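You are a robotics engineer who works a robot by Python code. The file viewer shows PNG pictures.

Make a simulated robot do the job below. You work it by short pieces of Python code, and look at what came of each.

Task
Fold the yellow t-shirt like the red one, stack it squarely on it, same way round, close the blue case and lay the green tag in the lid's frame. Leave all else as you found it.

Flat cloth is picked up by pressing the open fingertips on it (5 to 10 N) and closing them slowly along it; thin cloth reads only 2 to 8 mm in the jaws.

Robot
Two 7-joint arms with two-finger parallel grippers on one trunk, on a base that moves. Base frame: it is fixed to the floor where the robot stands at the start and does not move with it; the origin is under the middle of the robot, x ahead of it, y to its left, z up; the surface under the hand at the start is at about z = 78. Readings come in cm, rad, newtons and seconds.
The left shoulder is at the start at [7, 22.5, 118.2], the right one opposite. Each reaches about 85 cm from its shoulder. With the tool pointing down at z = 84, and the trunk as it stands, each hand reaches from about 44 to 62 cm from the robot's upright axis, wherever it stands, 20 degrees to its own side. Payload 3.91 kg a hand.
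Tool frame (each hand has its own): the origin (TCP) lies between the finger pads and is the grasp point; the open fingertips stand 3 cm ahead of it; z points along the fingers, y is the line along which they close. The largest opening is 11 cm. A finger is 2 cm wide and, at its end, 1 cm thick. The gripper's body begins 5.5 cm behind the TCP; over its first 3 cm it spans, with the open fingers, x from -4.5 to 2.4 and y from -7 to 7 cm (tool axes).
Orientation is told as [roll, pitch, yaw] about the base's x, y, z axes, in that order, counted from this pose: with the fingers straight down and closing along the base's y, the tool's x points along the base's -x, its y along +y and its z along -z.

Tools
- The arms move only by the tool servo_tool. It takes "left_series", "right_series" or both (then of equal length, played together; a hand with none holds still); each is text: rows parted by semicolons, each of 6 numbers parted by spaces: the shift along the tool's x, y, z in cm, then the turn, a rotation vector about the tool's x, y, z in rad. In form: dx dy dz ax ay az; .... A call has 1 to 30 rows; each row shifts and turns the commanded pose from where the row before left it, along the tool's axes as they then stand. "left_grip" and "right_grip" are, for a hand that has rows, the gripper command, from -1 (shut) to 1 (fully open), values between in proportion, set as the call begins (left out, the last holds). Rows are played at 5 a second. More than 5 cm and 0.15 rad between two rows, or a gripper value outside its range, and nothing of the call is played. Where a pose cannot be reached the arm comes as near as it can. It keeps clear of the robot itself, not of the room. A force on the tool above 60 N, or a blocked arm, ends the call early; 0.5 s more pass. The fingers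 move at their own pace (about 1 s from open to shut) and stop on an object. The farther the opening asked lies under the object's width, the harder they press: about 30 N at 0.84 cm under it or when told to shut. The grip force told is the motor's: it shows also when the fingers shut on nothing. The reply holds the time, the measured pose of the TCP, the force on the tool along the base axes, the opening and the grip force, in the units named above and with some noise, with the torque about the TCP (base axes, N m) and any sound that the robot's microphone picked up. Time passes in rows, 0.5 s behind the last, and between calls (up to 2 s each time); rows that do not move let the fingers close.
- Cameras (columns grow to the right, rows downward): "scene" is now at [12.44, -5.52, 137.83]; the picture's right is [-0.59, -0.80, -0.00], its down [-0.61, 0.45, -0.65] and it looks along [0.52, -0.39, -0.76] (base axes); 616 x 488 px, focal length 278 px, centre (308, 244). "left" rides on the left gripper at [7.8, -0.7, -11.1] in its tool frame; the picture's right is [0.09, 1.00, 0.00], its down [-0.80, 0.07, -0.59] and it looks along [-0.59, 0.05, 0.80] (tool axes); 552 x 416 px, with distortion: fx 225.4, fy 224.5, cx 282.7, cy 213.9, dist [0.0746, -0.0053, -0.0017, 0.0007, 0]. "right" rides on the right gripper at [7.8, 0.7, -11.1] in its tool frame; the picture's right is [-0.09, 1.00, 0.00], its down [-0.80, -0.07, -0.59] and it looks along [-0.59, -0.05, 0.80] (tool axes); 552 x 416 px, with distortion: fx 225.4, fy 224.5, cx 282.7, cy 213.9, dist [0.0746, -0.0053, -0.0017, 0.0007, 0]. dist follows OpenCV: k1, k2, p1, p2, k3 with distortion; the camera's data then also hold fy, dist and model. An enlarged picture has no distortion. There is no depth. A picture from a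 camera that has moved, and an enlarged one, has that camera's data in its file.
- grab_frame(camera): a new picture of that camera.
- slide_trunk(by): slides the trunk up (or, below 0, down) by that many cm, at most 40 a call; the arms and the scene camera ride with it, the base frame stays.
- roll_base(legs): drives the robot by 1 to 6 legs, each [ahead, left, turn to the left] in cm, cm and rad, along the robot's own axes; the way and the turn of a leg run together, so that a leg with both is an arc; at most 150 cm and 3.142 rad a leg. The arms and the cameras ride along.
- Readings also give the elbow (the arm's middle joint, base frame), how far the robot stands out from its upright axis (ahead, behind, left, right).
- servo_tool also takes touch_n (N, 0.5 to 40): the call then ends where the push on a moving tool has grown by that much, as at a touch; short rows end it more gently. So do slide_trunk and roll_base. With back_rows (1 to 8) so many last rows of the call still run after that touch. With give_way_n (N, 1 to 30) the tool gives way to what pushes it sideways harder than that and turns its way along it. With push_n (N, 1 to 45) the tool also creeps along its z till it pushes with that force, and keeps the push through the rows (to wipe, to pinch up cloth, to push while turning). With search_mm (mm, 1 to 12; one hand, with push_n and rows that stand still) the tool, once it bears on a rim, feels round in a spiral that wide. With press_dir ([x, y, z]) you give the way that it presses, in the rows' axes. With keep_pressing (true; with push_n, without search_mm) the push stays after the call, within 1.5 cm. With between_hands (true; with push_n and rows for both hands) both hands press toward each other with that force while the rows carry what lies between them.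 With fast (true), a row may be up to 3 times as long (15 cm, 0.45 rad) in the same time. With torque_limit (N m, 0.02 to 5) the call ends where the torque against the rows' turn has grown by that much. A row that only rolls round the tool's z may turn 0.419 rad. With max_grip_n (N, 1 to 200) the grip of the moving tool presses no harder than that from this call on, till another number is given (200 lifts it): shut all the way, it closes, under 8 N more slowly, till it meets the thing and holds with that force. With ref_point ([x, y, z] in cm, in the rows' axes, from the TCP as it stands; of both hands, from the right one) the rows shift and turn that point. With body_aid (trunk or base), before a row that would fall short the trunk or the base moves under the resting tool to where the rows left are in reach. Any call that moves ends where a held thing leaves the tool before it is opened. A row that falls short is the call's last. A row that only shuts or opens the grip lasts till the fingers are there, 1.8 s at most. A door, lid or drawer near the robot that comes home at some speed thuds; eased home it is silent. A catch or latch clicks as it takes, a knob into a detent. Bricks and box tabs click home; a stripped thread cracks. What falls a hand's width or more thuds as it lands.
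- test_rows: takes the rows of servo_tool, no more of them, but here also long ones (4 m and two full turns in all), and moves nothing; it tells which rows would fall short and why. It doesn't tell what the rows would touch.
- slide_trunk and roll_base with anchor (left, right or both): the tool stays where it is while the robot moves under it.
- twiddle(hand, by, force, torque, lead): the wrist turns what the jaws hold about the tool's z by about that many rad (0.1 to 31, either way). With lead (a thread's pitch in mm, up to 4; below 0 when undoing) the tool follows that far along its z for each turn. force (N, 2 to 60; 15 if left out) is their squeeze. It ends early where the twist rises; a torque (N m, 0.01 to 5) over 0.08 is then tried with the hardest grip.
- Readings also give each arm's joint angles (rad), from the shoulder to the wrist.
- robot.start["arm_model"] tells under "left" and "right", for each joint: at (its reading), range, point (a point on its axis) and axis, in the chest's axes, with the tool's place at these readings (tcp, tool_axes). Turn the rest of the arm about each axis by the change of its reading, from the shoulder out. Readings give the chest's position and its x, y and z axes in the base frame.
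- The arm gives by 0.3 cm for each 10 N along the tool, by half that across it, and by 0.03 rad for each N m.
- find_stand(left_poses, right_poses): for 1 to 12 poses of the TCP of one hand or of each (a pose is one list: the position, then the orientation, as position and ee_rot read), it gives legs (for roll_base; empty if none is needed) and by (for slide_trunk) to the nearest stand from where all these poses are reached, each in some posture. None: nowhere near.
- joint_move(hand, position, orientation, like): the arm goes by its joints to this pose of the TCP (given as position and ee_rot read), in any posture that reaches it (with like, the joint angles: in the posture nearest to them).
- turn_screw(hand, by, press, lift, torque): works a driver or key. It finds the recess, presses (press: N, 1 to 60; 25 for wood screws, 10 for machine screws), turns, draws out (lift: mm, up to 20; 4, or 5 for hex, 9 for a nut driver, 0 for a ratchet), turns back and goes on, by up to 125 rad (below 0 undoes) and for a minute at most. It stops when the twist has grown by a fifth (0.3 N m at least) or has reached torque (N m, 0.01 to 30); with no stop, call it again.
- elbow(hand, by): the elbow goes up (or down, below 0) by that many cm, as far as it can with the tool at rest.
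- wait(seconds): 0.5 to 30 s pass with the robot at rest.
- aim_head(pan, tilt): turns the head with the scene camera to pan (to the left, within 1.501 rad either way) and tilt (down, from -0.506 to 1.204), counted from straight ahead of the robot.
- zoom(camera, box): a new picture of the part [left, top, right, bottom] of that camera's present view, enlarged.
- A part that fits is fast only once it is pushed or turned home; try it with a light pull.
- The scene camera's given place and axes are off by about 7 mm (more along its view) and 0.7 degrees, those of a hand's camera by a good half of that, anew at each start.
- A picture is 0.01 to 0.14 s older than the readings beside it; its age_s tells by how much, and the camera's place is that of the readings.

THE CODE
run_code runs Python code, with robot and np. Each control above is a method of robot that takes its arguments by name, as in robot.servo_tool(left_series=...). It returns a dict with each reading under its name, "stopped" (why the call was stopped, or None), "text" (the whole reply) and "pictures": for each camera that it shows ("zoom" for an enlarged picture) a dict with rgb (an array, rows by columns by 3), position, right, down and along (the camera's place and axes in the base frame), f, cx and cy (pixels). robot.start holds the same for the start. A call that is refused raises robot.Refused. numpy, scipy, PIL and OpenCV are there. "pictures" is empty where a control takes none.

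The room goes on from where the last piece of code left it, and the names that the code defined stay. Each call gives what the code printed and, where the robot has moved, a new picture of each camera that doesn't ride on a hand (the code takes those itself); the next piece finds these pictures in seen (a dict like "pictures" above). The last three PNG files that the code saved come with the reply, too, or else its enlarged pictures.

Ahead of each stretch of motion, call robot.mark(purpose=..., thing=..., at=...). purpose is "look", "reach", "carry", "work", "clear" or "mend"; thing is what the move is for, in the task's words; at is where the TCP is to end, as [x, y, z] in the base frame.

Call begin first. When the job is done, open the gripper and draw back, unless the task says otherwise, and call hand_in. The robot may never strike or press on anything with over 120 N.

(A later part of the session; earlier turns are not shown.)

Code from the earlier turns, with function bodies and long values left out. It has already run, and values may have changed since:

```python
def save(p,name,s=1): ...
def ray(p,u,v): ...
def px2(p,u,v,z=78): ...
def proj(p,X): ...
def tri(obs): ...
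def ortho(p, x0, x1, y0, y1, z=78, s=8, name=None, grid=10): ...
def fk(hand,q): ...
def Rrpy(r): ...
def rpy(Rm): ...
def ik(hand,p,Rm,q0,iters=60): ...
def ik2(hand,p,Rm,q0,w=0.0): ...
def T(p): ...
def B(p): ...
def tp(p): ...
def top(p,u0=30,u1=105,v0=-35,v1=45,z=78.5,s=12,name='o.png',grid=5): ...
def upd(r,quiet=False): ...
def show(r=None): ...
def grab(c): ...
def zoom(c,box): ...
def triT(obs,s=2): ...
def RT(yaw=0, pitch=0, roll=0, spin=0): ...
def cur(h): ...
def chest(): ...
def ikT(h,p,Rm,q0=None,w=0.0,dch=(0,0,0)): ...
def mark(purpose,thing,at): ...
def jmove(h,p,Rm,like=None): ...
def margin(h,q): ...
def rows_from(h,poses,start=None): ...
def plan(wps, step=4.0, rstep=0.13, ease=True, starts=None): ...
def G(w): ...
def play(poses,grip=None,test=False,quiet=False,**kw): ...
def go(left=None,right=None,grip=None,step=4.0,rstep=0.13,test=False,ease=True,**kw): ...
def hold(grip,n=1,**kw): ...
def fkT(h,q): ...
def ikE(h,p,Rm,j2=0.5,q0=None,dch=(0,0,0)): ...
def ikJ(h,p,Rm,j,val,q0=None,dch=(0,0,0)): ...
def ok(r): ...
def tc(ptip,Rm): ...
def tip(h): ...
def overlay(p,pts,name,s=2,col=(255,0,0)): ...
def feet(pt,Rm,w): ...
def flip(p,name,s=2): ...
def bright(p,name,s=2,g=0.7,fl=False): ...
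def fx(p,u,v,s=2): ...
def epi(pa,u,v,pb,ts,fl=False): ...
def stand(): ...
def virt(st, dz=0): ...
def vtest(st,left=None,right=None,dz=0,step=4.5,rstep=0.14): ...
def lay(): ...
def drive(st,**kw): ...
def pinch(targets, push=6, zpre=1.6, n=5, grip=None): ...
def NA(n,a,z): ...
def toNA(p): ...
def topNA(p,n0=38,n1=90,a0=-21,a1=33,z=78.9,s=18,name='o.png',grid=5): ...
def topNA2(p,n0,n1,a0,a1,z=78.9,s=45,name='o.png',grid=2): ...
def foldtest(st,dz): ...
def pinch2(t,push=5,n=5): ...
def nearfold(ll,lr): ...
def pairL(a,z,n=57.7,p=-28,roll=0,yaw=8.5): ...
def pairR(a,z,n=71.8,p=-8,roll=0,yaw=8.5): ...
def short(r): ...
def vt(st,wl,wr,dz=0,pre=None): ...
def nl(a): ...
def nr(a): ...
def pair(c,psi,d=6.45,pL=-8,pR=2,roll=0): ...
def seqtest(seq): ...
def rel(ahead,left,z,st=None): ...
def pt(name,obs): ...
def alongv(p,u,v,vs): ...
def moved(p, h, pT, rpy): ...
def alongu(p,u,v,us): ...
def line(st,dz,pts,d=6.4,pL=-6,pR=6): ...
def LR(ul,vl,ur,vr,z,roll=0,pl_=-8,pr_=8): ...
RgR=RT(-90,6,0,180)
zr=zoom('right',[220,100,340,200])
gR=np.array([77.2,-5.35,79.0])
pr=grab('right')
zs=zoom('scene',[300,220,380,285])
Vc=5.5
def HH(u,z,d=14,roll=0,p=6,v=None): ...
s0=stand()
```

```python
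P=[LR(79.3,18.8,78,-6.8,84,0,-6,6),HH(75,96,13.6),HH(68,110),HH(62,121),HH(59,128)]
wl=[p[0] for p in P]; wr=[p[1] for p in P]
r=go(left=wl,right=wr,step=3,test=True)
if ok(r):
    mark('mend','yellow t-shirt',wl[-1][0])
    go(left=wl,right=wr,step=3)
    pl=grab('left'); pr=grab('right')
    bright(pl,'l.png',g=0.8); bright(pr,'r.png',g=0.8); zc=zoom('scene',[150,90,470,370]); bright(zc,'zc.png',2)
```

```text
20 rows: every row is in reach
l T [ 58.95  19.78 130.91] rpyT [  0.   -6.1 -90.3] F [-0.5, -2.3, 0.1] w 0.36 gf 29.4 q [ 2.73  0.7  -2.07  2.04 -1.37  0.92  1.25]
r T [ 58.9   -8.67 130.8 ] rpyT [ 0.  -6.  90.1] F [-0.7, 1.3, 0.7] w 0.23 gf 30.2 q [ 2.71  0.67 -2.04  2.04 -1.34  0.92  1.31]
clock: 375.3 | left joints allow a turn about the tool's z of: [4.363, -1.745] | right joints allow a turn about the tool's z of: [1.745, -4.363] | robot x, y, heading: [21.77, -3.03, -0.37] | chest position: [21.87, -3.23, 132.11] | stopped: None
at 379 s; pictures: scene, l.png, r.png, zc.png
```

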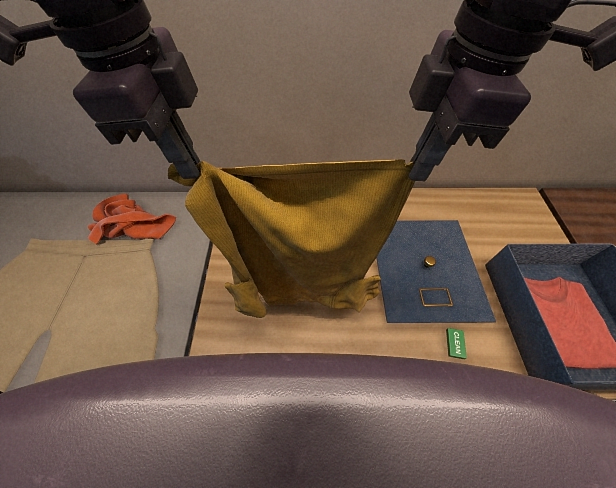

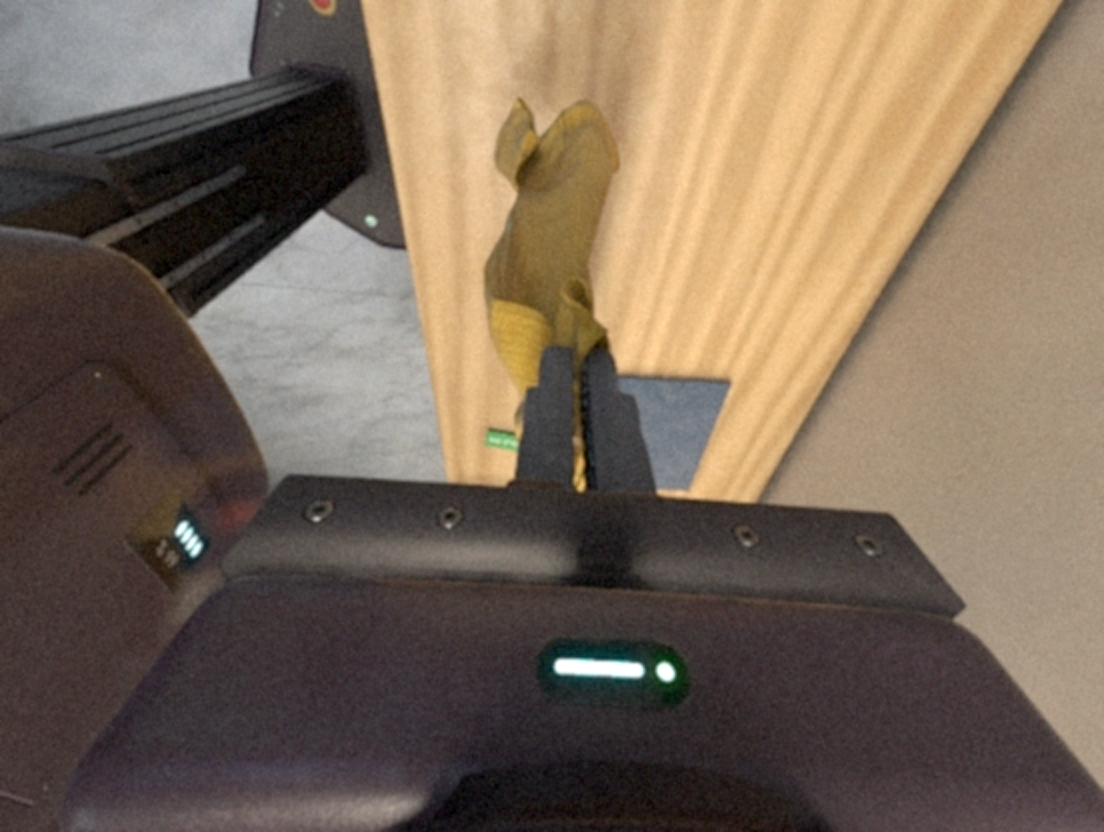

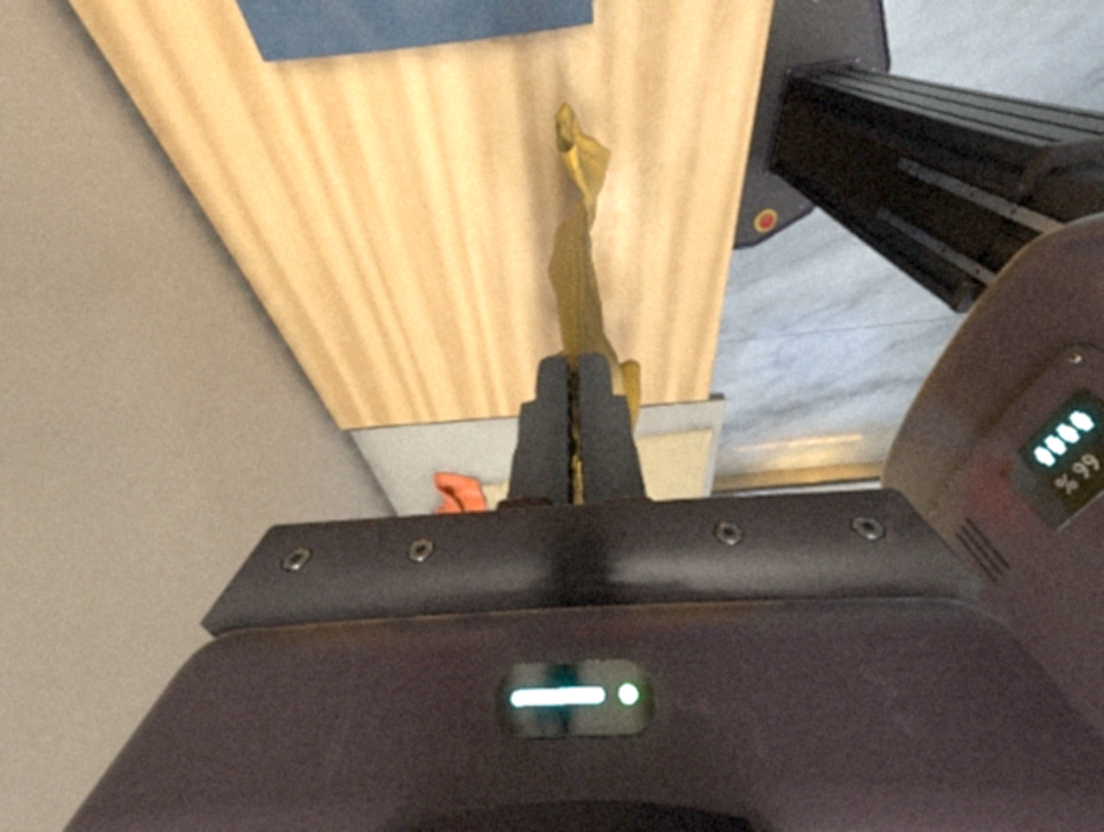

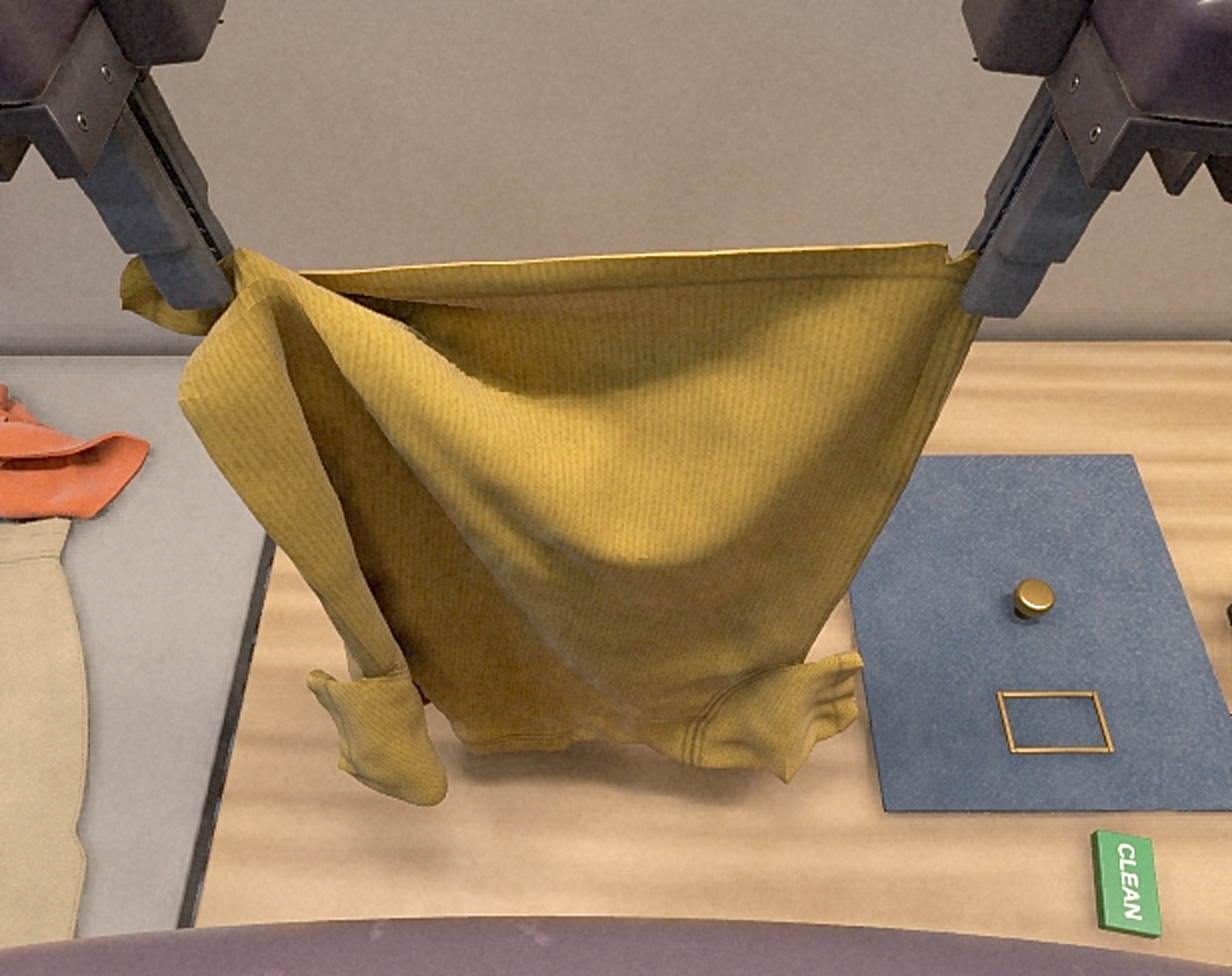

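```python
zs=zoom('scene',[215,262,310,330]); bright(zs,'zs.png',2,g=0.6); zs2=zoom('scene',[300,258,395,326]); bright(zs2,'zs2.png',2,g=0.6); zl=zoom('left',[230,35,330,135]); bright(zl,'zl.png',2,g=0.7)
pt('R cuff top',[(zc,860,655),(pr,566,104)]); pt('R cuff low',[(zc,787,783),(pr,610,152)]); pt('L cuff',[(zc,311,673),(pl,520,98)]); pt('L low',[(zc,432,803),(pl,497,155)])
```

```text
R cuff top [ 59.01 -10.98  97.83] [0.98, 0.98]
R cuff low [54.49 -6.62 89.94] [0.03, 0.03]
L cuff [ 55.99  22.24 101.44] [1.43, 1.43]
L low [52.62 16.59 89.95] [0.93, 0.93]
at 380 s; pictures: zs.png, zs2.png, zl.png
```

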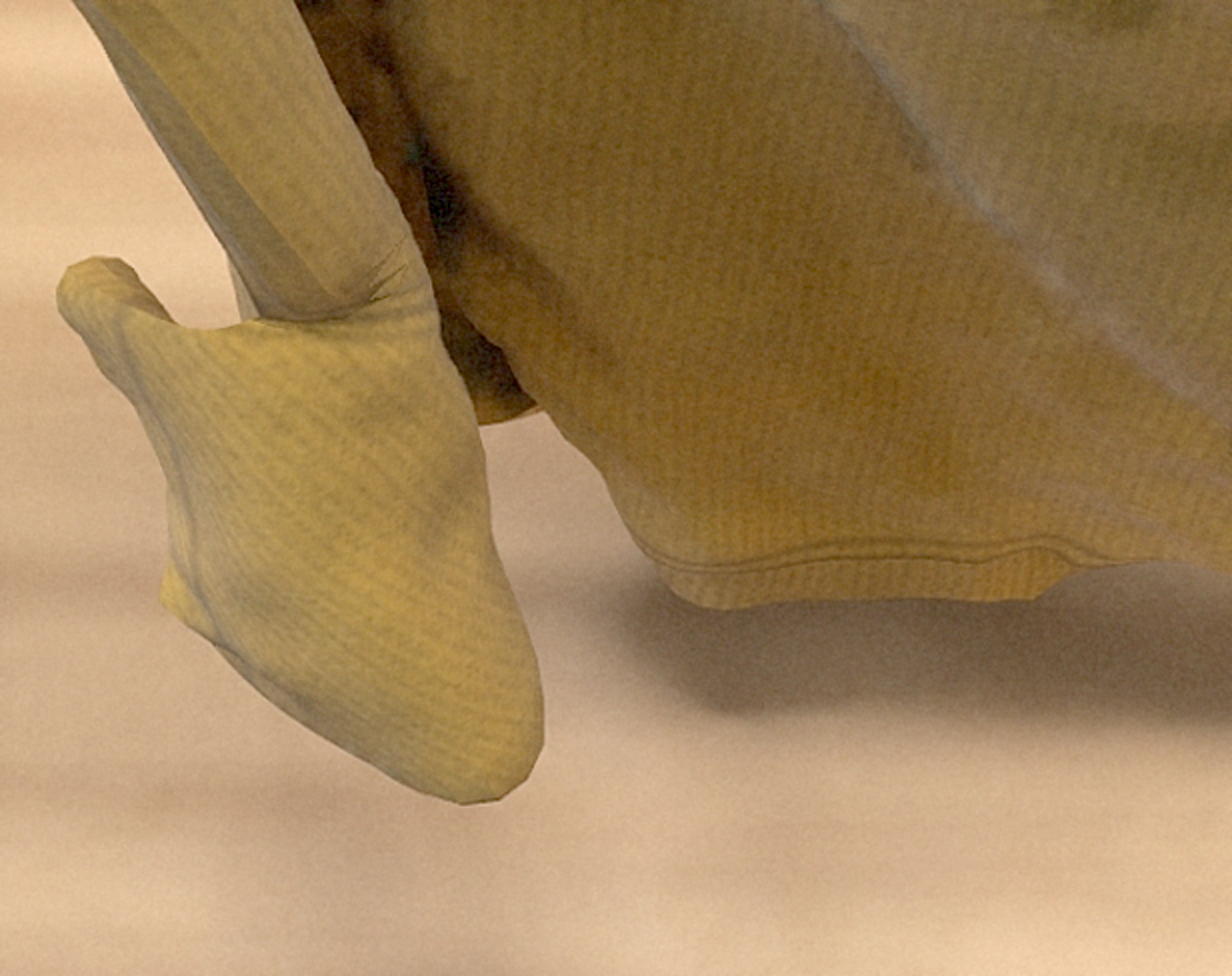

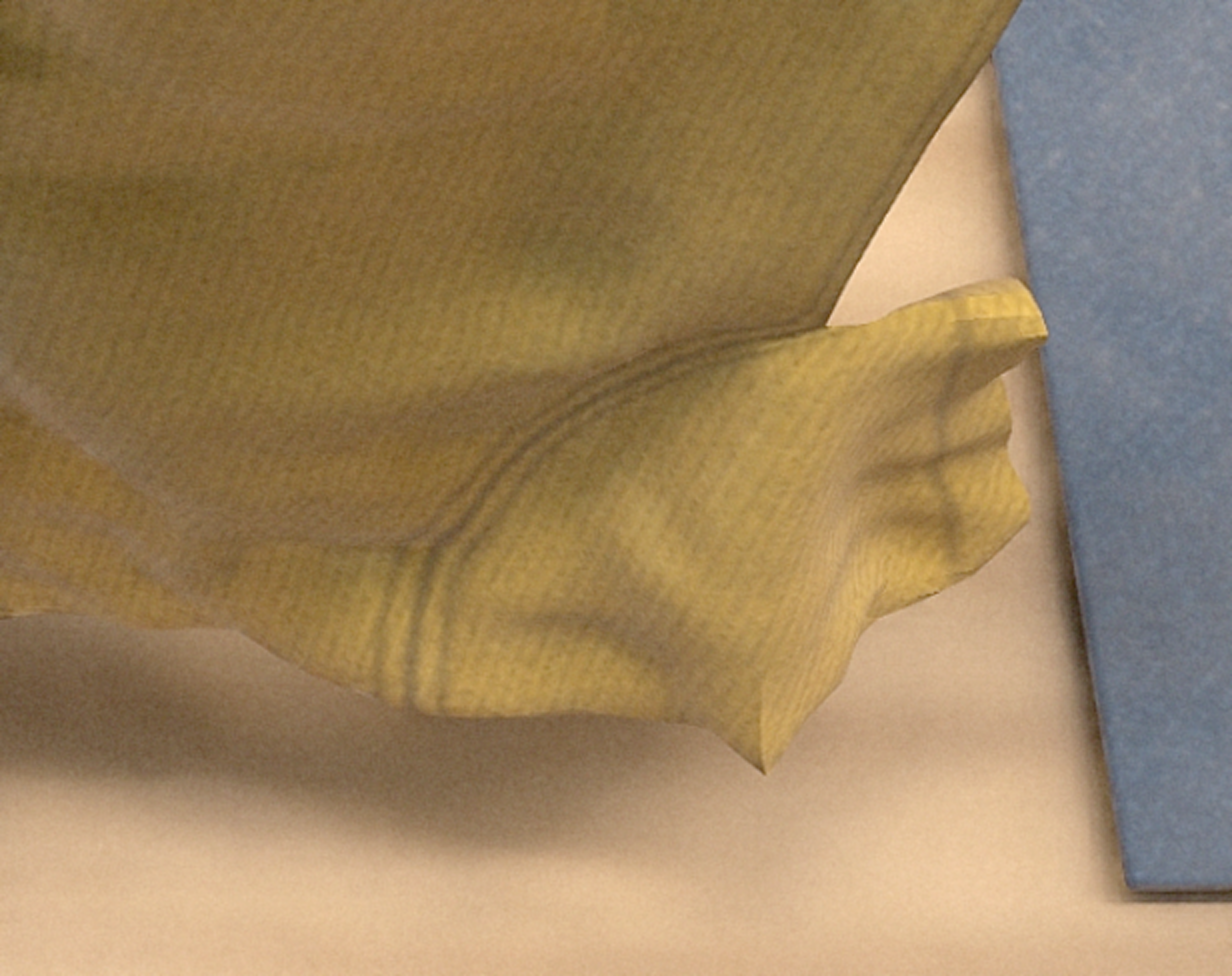

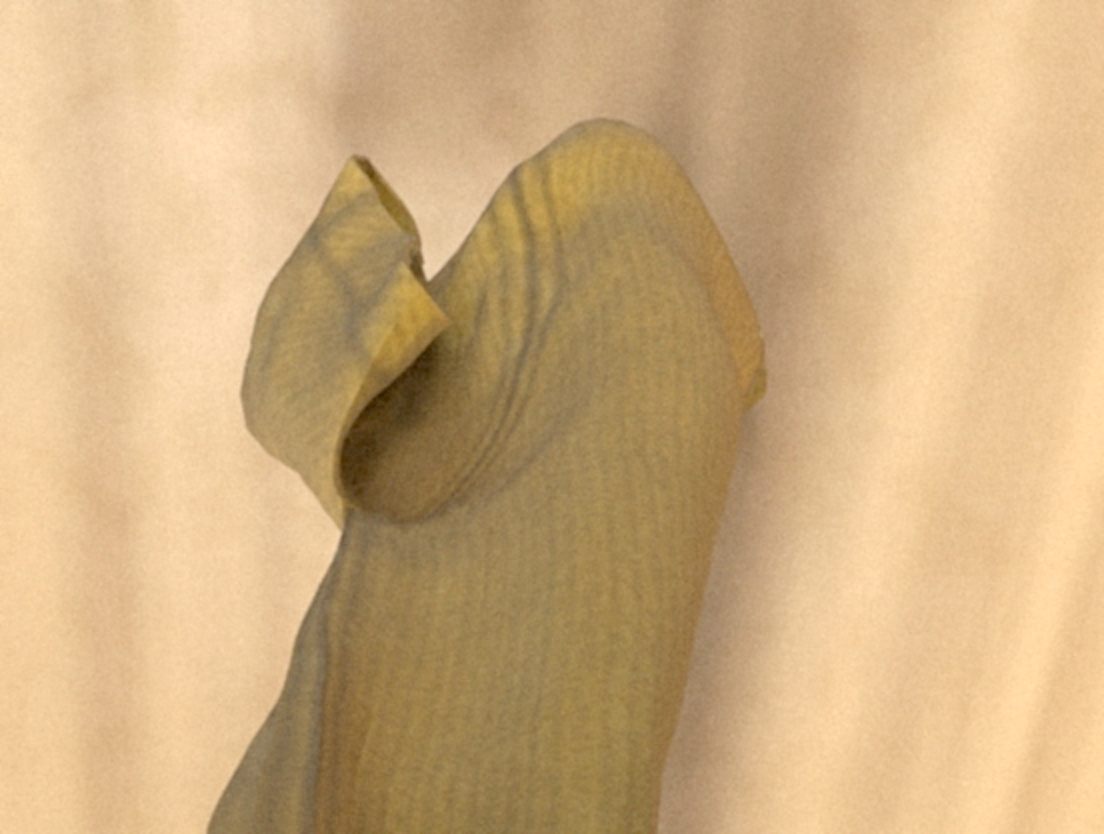

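```python
show()
print(stand(),tip('left'),tip('right'))
ps=grab('scene'); bright(ps,'a.png',2)
pl=grab('left'); bright(pl,'b.png',1.6)
pr=grab('right'); bright(pr,'c.png',1.6)
```

```text
l T [ 58.95  19.78 130.91] rpyT [  0.   -6.1 -90.3] F [-0.5, -2.3, 0.1] w 0.36 gf 29.4 q [ 2.73  0.7  -2.07  2.04 -1.37  0.92  1.25]
r T [ 58.9   -8.67 130.8 ] rpyT [ 0.  -6.  90.1] F [-0.7, 1.3, 0.7] w 0.23 gf 30.2 q [ 2.71  0.67 -2.04  2.04 -1.34  0.92  1.31]
clock: 375.3 | left joints allow a turn about the tool's z of: [4.363, -1.745] | right joints allow a turn about the tool's z of: [1.745, -4.363] | robot x, y, heading: [21.77, -3.03, -0.37] | chest position: [21.87, -3.23, 132.11] | stopped: None
[21.4   5.01 -0.1 ] [ 58.95  19.46 127.93] [ 58.9   -8.35 127.82]
at 380 s; pictures: a.png, b.png, c.png
```

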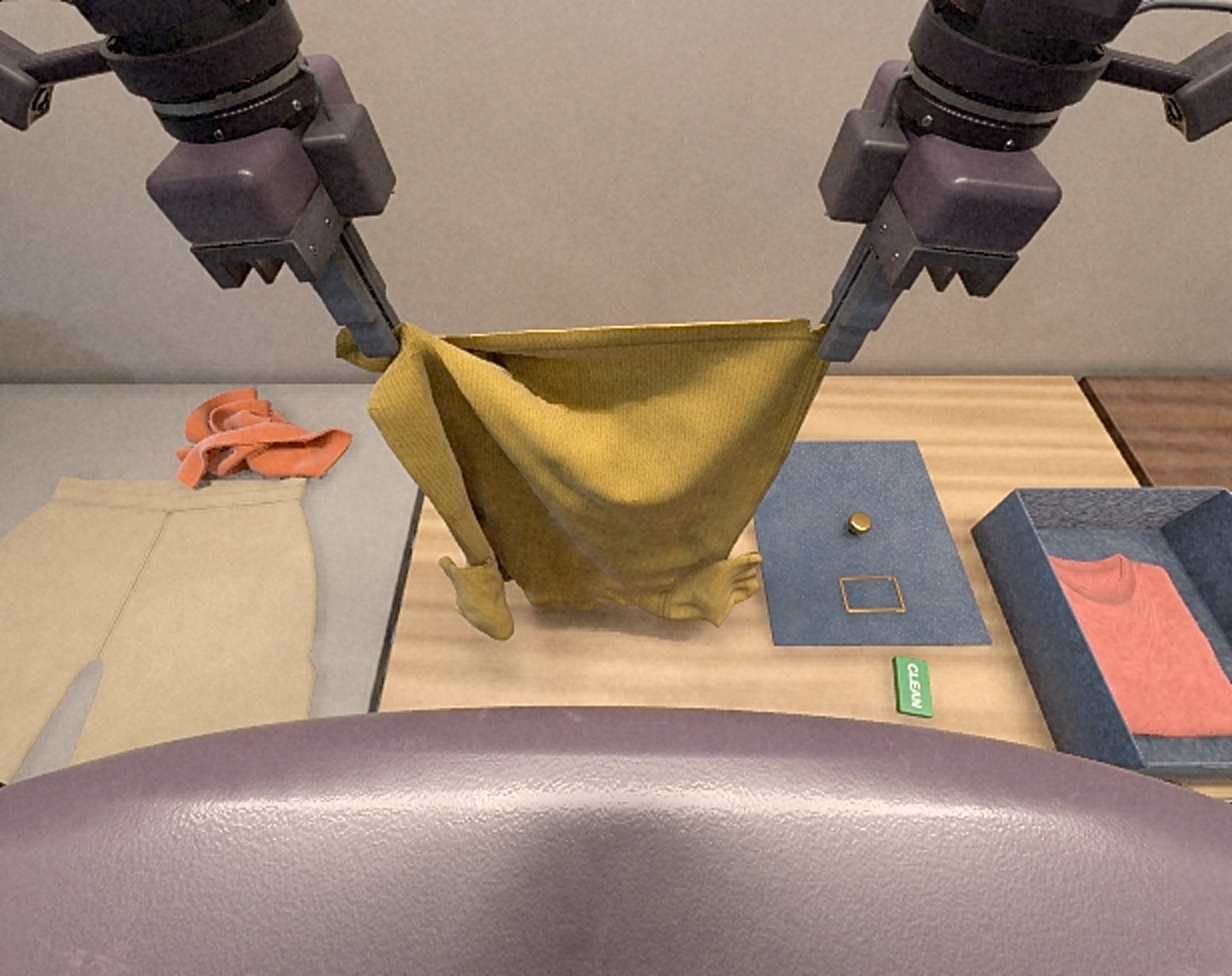

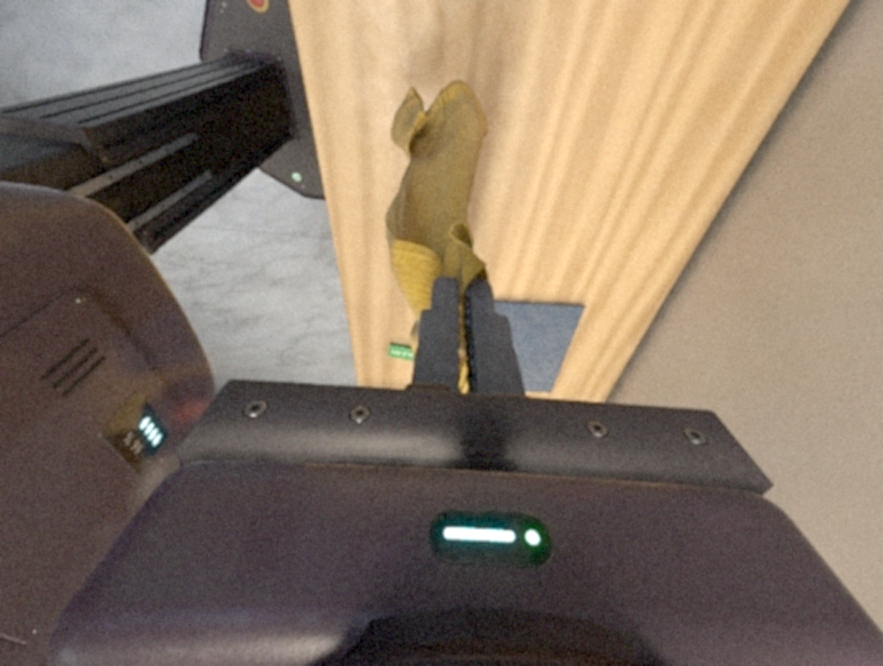

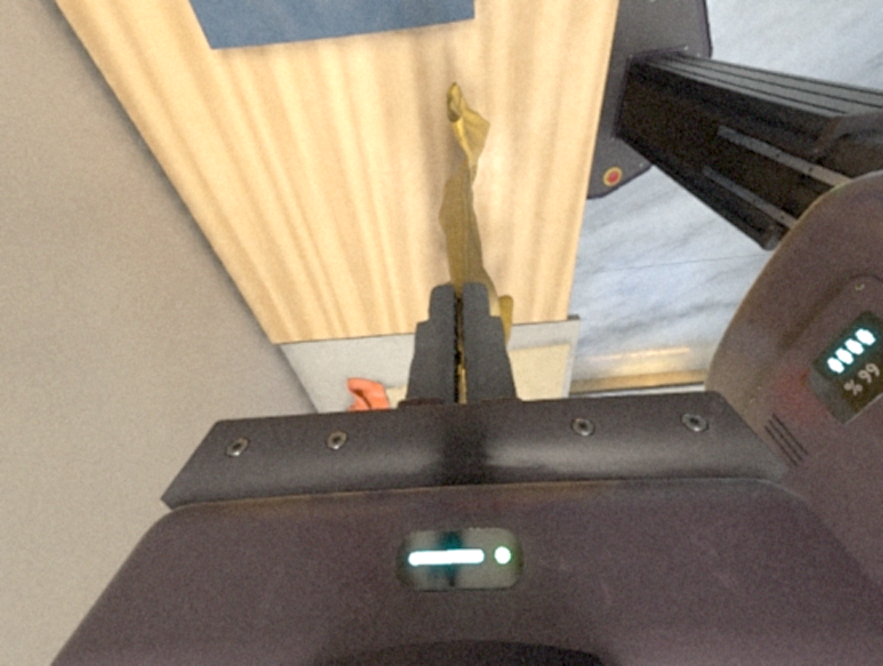

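```python
z1=zoom('scene',[150,130,300,330]); bright(z1,'a.png',1.5)
z2=zoom('scene',[200,250,400,335]); bright(z2,'b.png',1.5)
z3=zoom('left',[210,30,340,220]); bright(z3,'c.png',1.5)
```

```text
at 380 s; pictures: a.png, b.png, c.png
```

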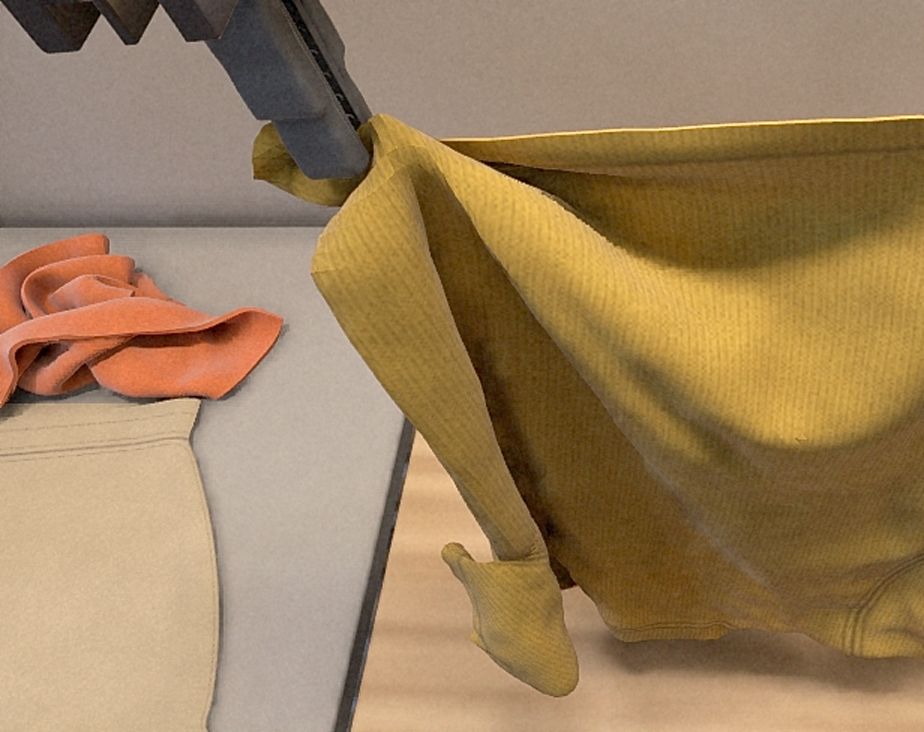

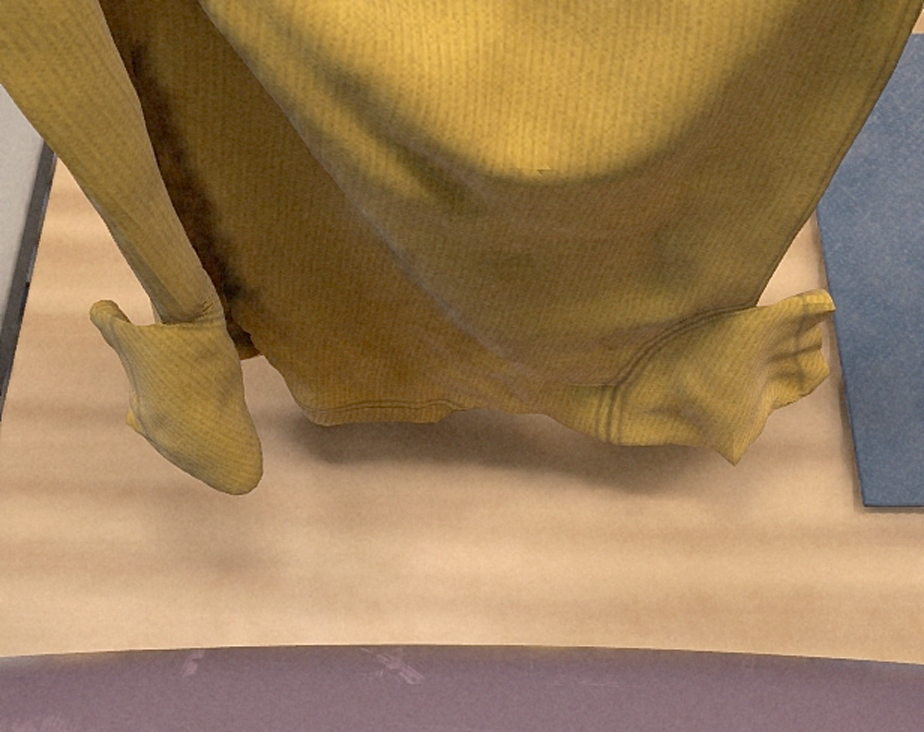

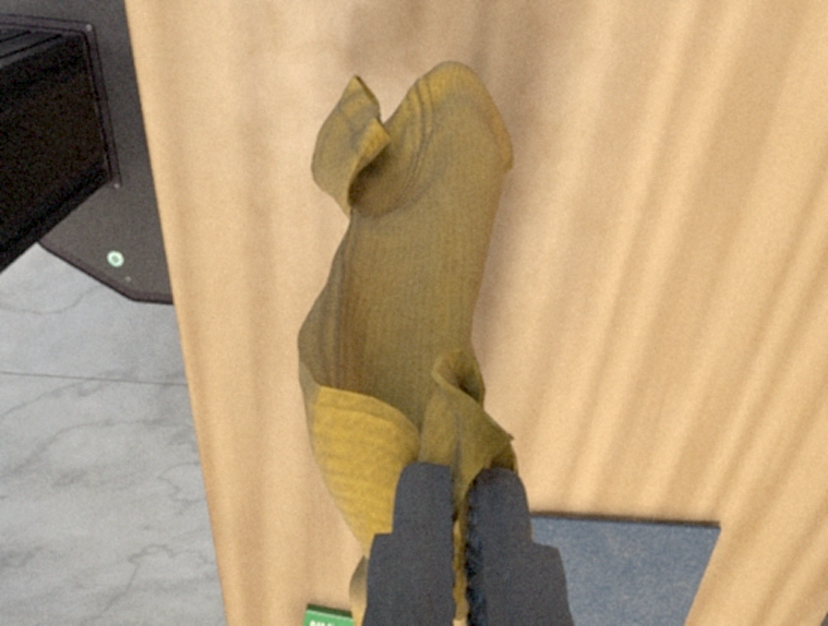

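```python
def H2(u,z,pL,pR,d=14,roll=0,v=None): return pair([u,Vc if v is None else v,z],-90,d,pL,pR,roll)
for pL in (10,20,30,40):
    w=H2(59,128,pL,6)
    r=go(left=[w[0]],right=[w[1]],test=True)
for pL in (10,20,30):
    for (u,z) in ((43,124),(46,122),(58,108)):
        r=seqtest([([13,5,0],0,H2(u,z,pL,6))]); print(pL,u,z,short(r))
```

```text
4 rows: every row is in reach
5 rows: every row is in reach
6 rows: every row is in reach
8 rows: every row is in reach
10 43 124 every row is in reach
10 46 122 every row is in reach
10 58 108 every row is in reach
20 43 124 every row is in reach
20 46 122 every row is in reach
20 58 108 every row is in reach
30 43 124 every row is in reach
30 46 122 every row is in reach
30 58 108 every row is in reach
at 380 s; pictures: scene
```

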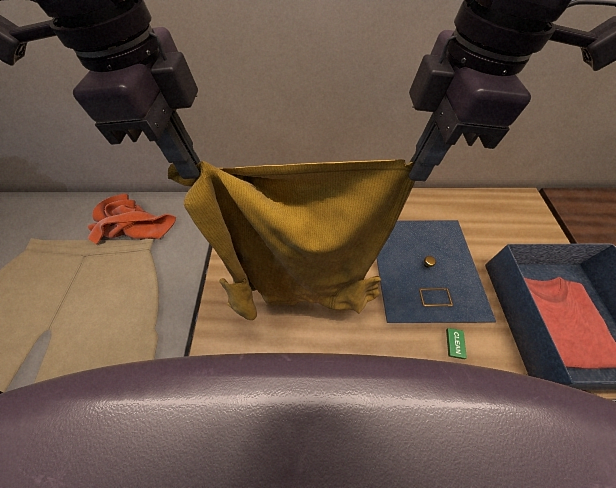

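```python
w=H2(53,128,30,6)
r=go(left=[w[0]],right=[w[1]],test=True)
if ok(r):
    mark('mend','yellow t-shirt',w[0][0])
    go(left=[w[0]],right=[w[1]],step=1.5,rstep=0.09)
ps=grab('scene'); bright(ps,'a.png',2)
pl=grab('left'); bright(pl,'b.png',1.6)
```

```text
6 rows: every row is in reach
l T [ 52.98  17.74 130.42] rpyT [  0.   30.3 -90. ] F [-1.3, 0.4, 0.6] w 0.36 gf 29.9 q [ 2.97  0.07 -2.14  2.08 -1.45  1.13  1.29]
r T [ 52.88  -8.91 130.91] rpyT [-0.1 -6.1 90. ] F [0.6, 1.2, 0.5] w 0.23 gf 29.7 q [ 2.77  0.78 -1.93  2.23 -1.35  0.98  1.45]
clock: 382.8 | left joints allow a turn about the tool's z of: [4.189, -1.571] | right joints allow a turn about the tool's z of: [1.571, -4.363] | robot x, y, heading: [21.77, -3.03, -0.37] | chest position: [21.73, -3.33, 132.07] | stopped: None
at 385 s; pictures: scene, a.png, b.png
```

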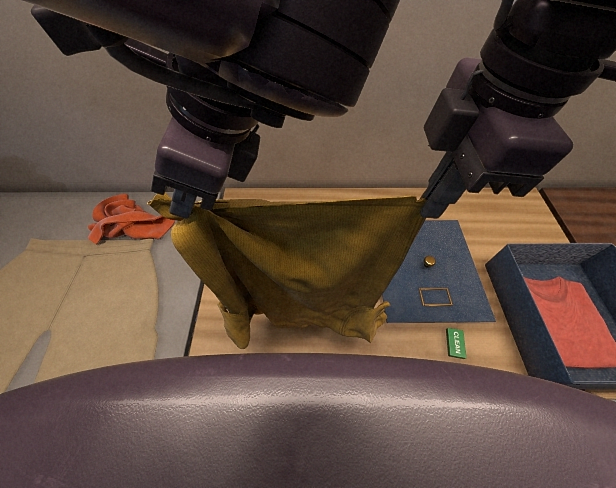

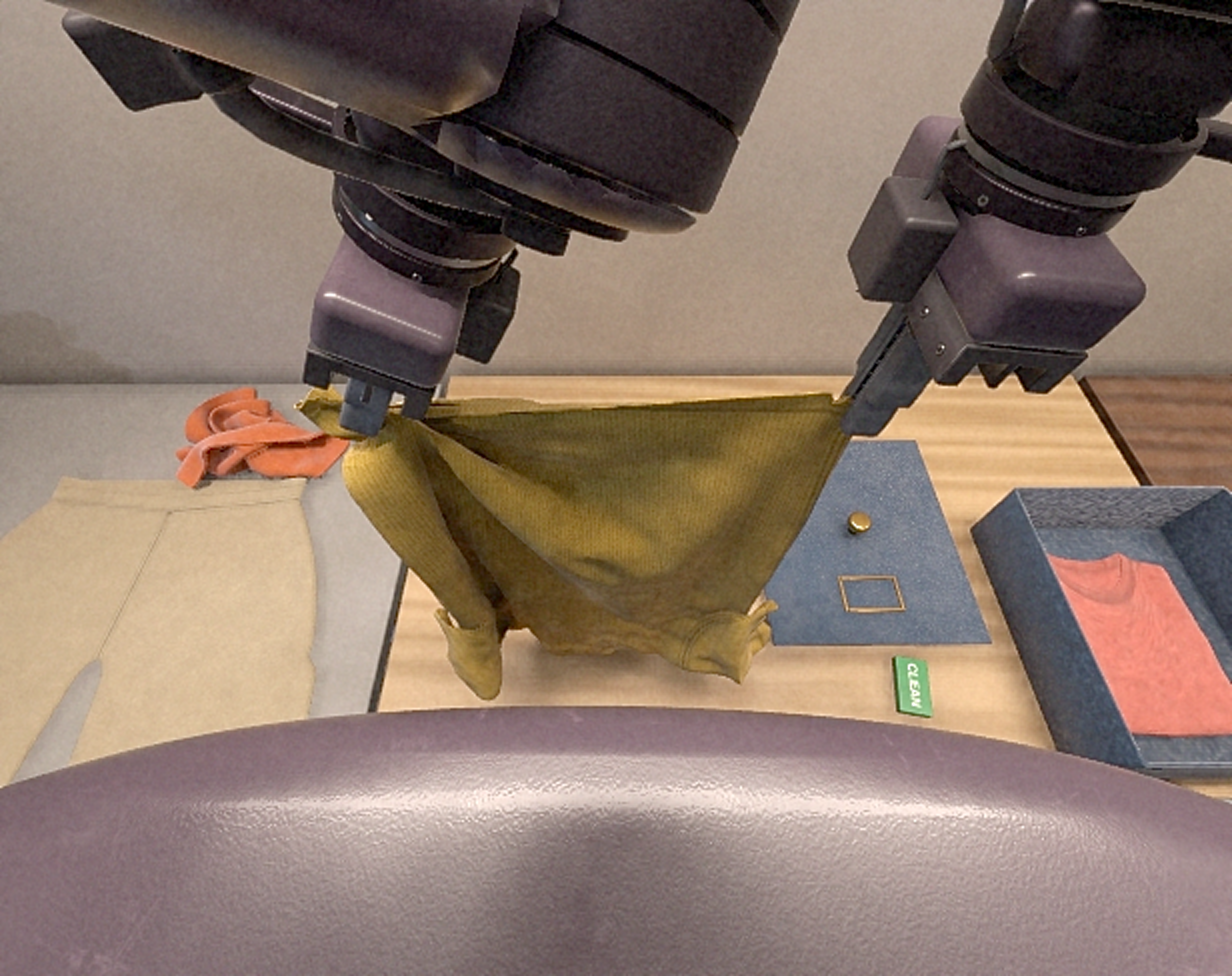

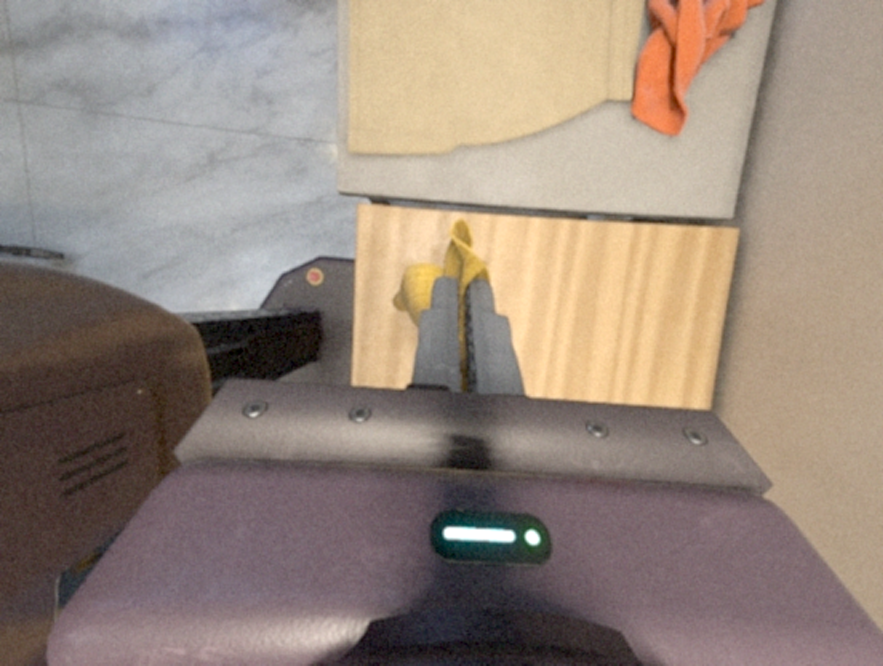

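```python
st=[11.4,5,0]
path=[(42.5,125,12),(42.5,122.5,6),(46,119.5,0),(54,111.5,-4),(62,103.3,-6),(68,97,-6)]
ws=[H2(u,z,pL,6) for u,z,pL in path]
r=vtest(st,[w[0] for w in ws],[w[1] for w in ws])
for dz in (0,-4,-8):
  for su in (19.5,21.4):
    r=seqtest([([su,5,0],dz,H2(68,97,-6,6)),([su,5,0],dz,H2(76,89,-6,6,roll=8)),([su,5,0],dz,H2(84.5,80,-6,6,roll=20))]); print(su,dz,short(r))
```

```text
[11.4, 5, 0] 13 13 every row is in reach
19.5 0 every row is in reach
21.4 0 every row is in reach
19.5 -4 every row is in reach
21.4 -4 every row is in reach
19.5 -8 every row is in reach
21.4 -8 every row is in reach
at 385 s; pictures: scene
```

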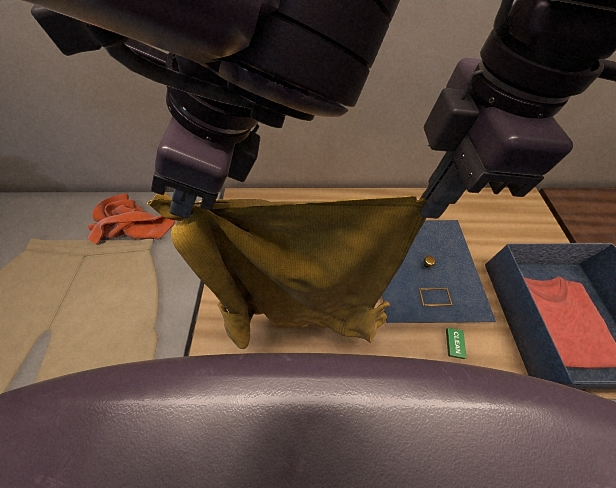

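```python
mark('mend','yellow t-shirt',[62,5.5,106])
drive([11.4,5,0])
path=[(42.5,125,12),(42.7,122.5,6),(46,120,0),(54,112,-4),(62,103.8,-6)]
ws=[H2(u,z,pL,6) for u,z,pL in path]
r=go(left=[w[0] for w in ws],right=[w[1] for w in ws],step=2.0,test=True)
if ok(r): go(left=[w[0] for w in ws],right=[w[1] for w in ws],step=2.0,rstep=0.1)
ps=grab('scene'); bright(ps,'a.png',2)
pl=grab('left'); bright(pl,'b.png',1.6)
pr=grab('right'); bright(pr,'c.png',1.6)
```

```text
l T [ 42.52  17.86 130.51] rpyT [  0.2  30.2 -89.9] F [-2.3, -0.8, 0.6] w 0.36 gf 30.4 q [ 2.97  0.07 -2.14  2.08 -1.45  1.13  1.28]
r T [ 42.44  -8.89 131.04] rpyT [-0.2 -6.  90.1] F [-0.4, 1.2, 1.5] w 0.23 gf 29.8 q [ 2.77  0.78 -1.93  2.23 -1.35  0.98  1.45]
clock: 386.4 | robot x, y, heading: [11.71, 0.48, -0.369] | chest position: [11.92, 0.5, 132.08] | stopped: None
stand [10.75  4.66 -0.04]
19 rows: every row is in reach
l T [ 62.32  19.88 106.62] rpyT [ -0.3  -5.9 -90.2] F [-0.5, -1.3, -0.1] w 0.36 gf 30.2 q [ 2.04  0.56 -2.2   1.7  -1.06  0.39  1.12]
r T [ 62.31  -8.8  106.67] rpyT [-0.1 -6.  90.1] F [-0.4, 1.0, 0.8] w 0.23 gf 29.8 q [ 2.05  0.52 -2.21  1.7  -1.03  0.4   1.17]
clock: 392.0 | left joints allow a turn about the tool's z of: [4.189, -1.92] | right joints allow a turn about the tool's z of: [1.92, -4.363] | robot x, y, heading: [11.75, 0.46, -0.369] | chest position: [12.61, 0.35, 132.1] | stopped: None
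at 392 s; pictures: scene, a.png, b.png, c.png
```

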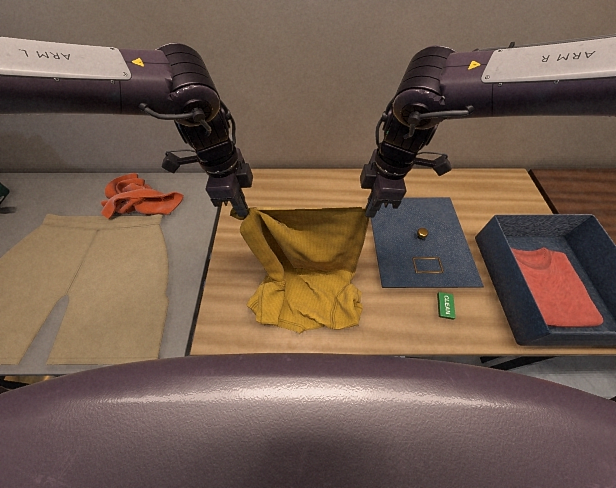

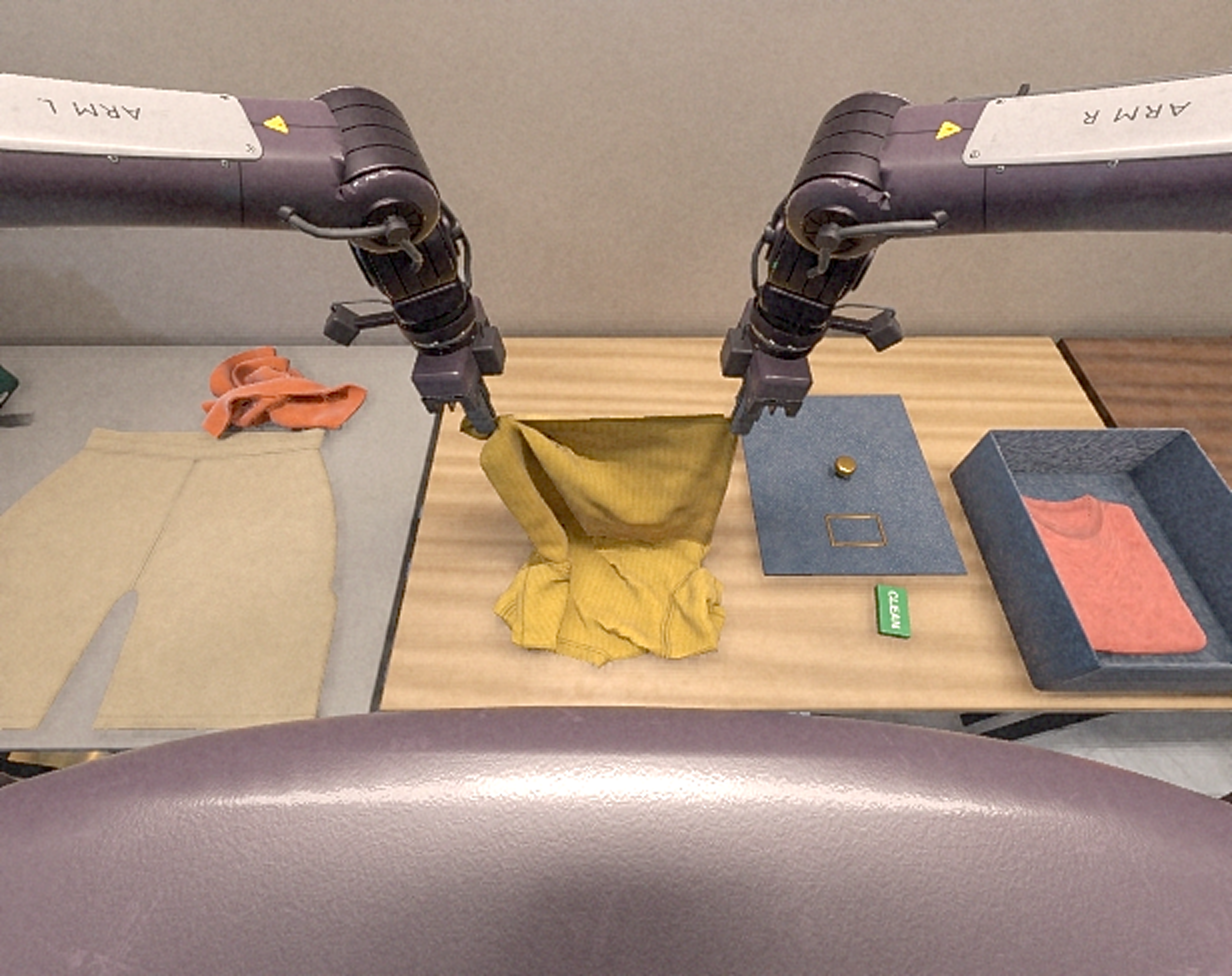

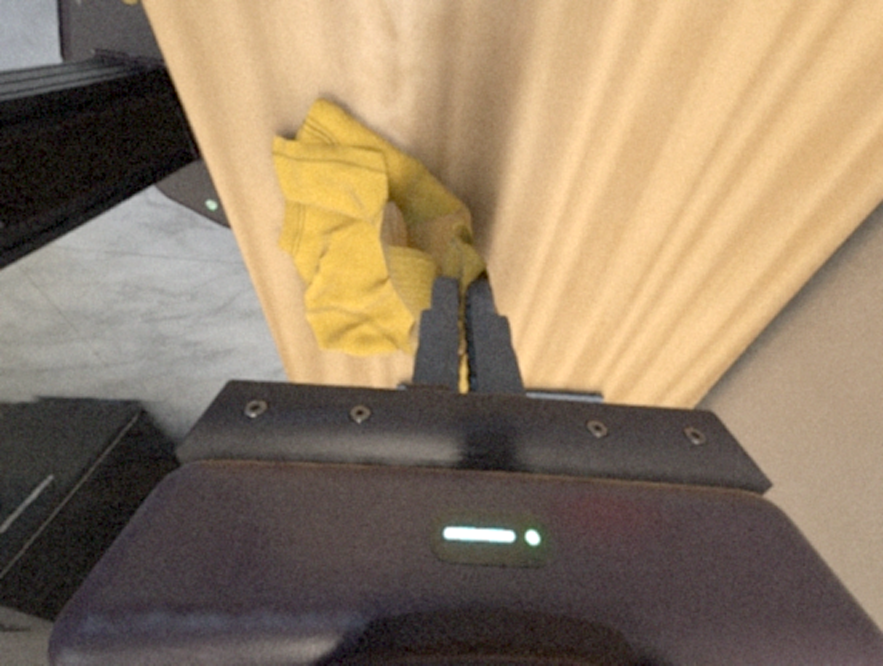

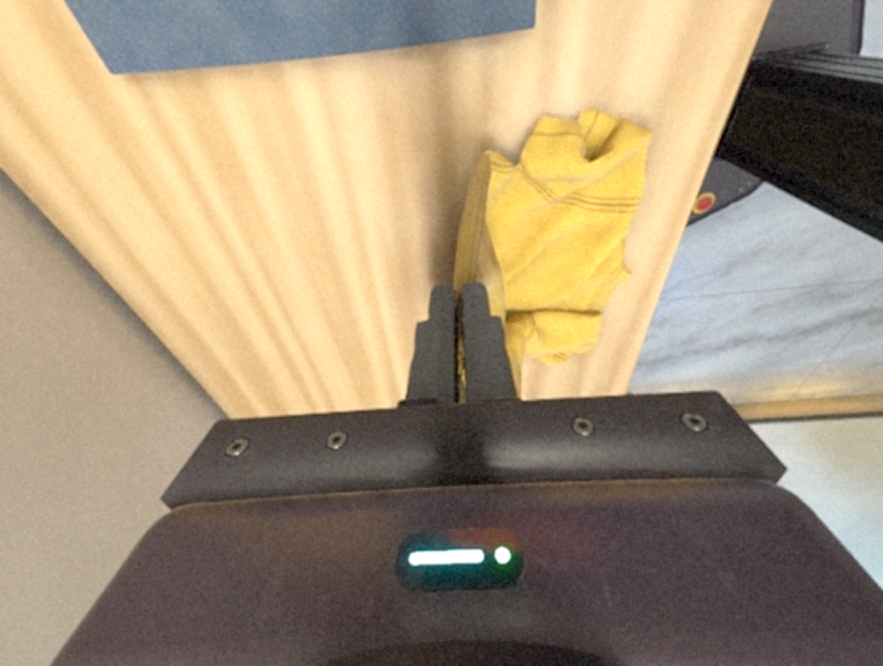

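```python
z1=zoom('scene',[230,245,380,345]); bright(z1,'a.png',2)
top(z1,36,70,-16,28,78.8,22,'b.png')
z2=zoom('left',[150,50,310,240]); bright(z2,'c.png',1.6,1.0)
```

```text
at 392 s; pictures: a.png, b.png, c.png
```

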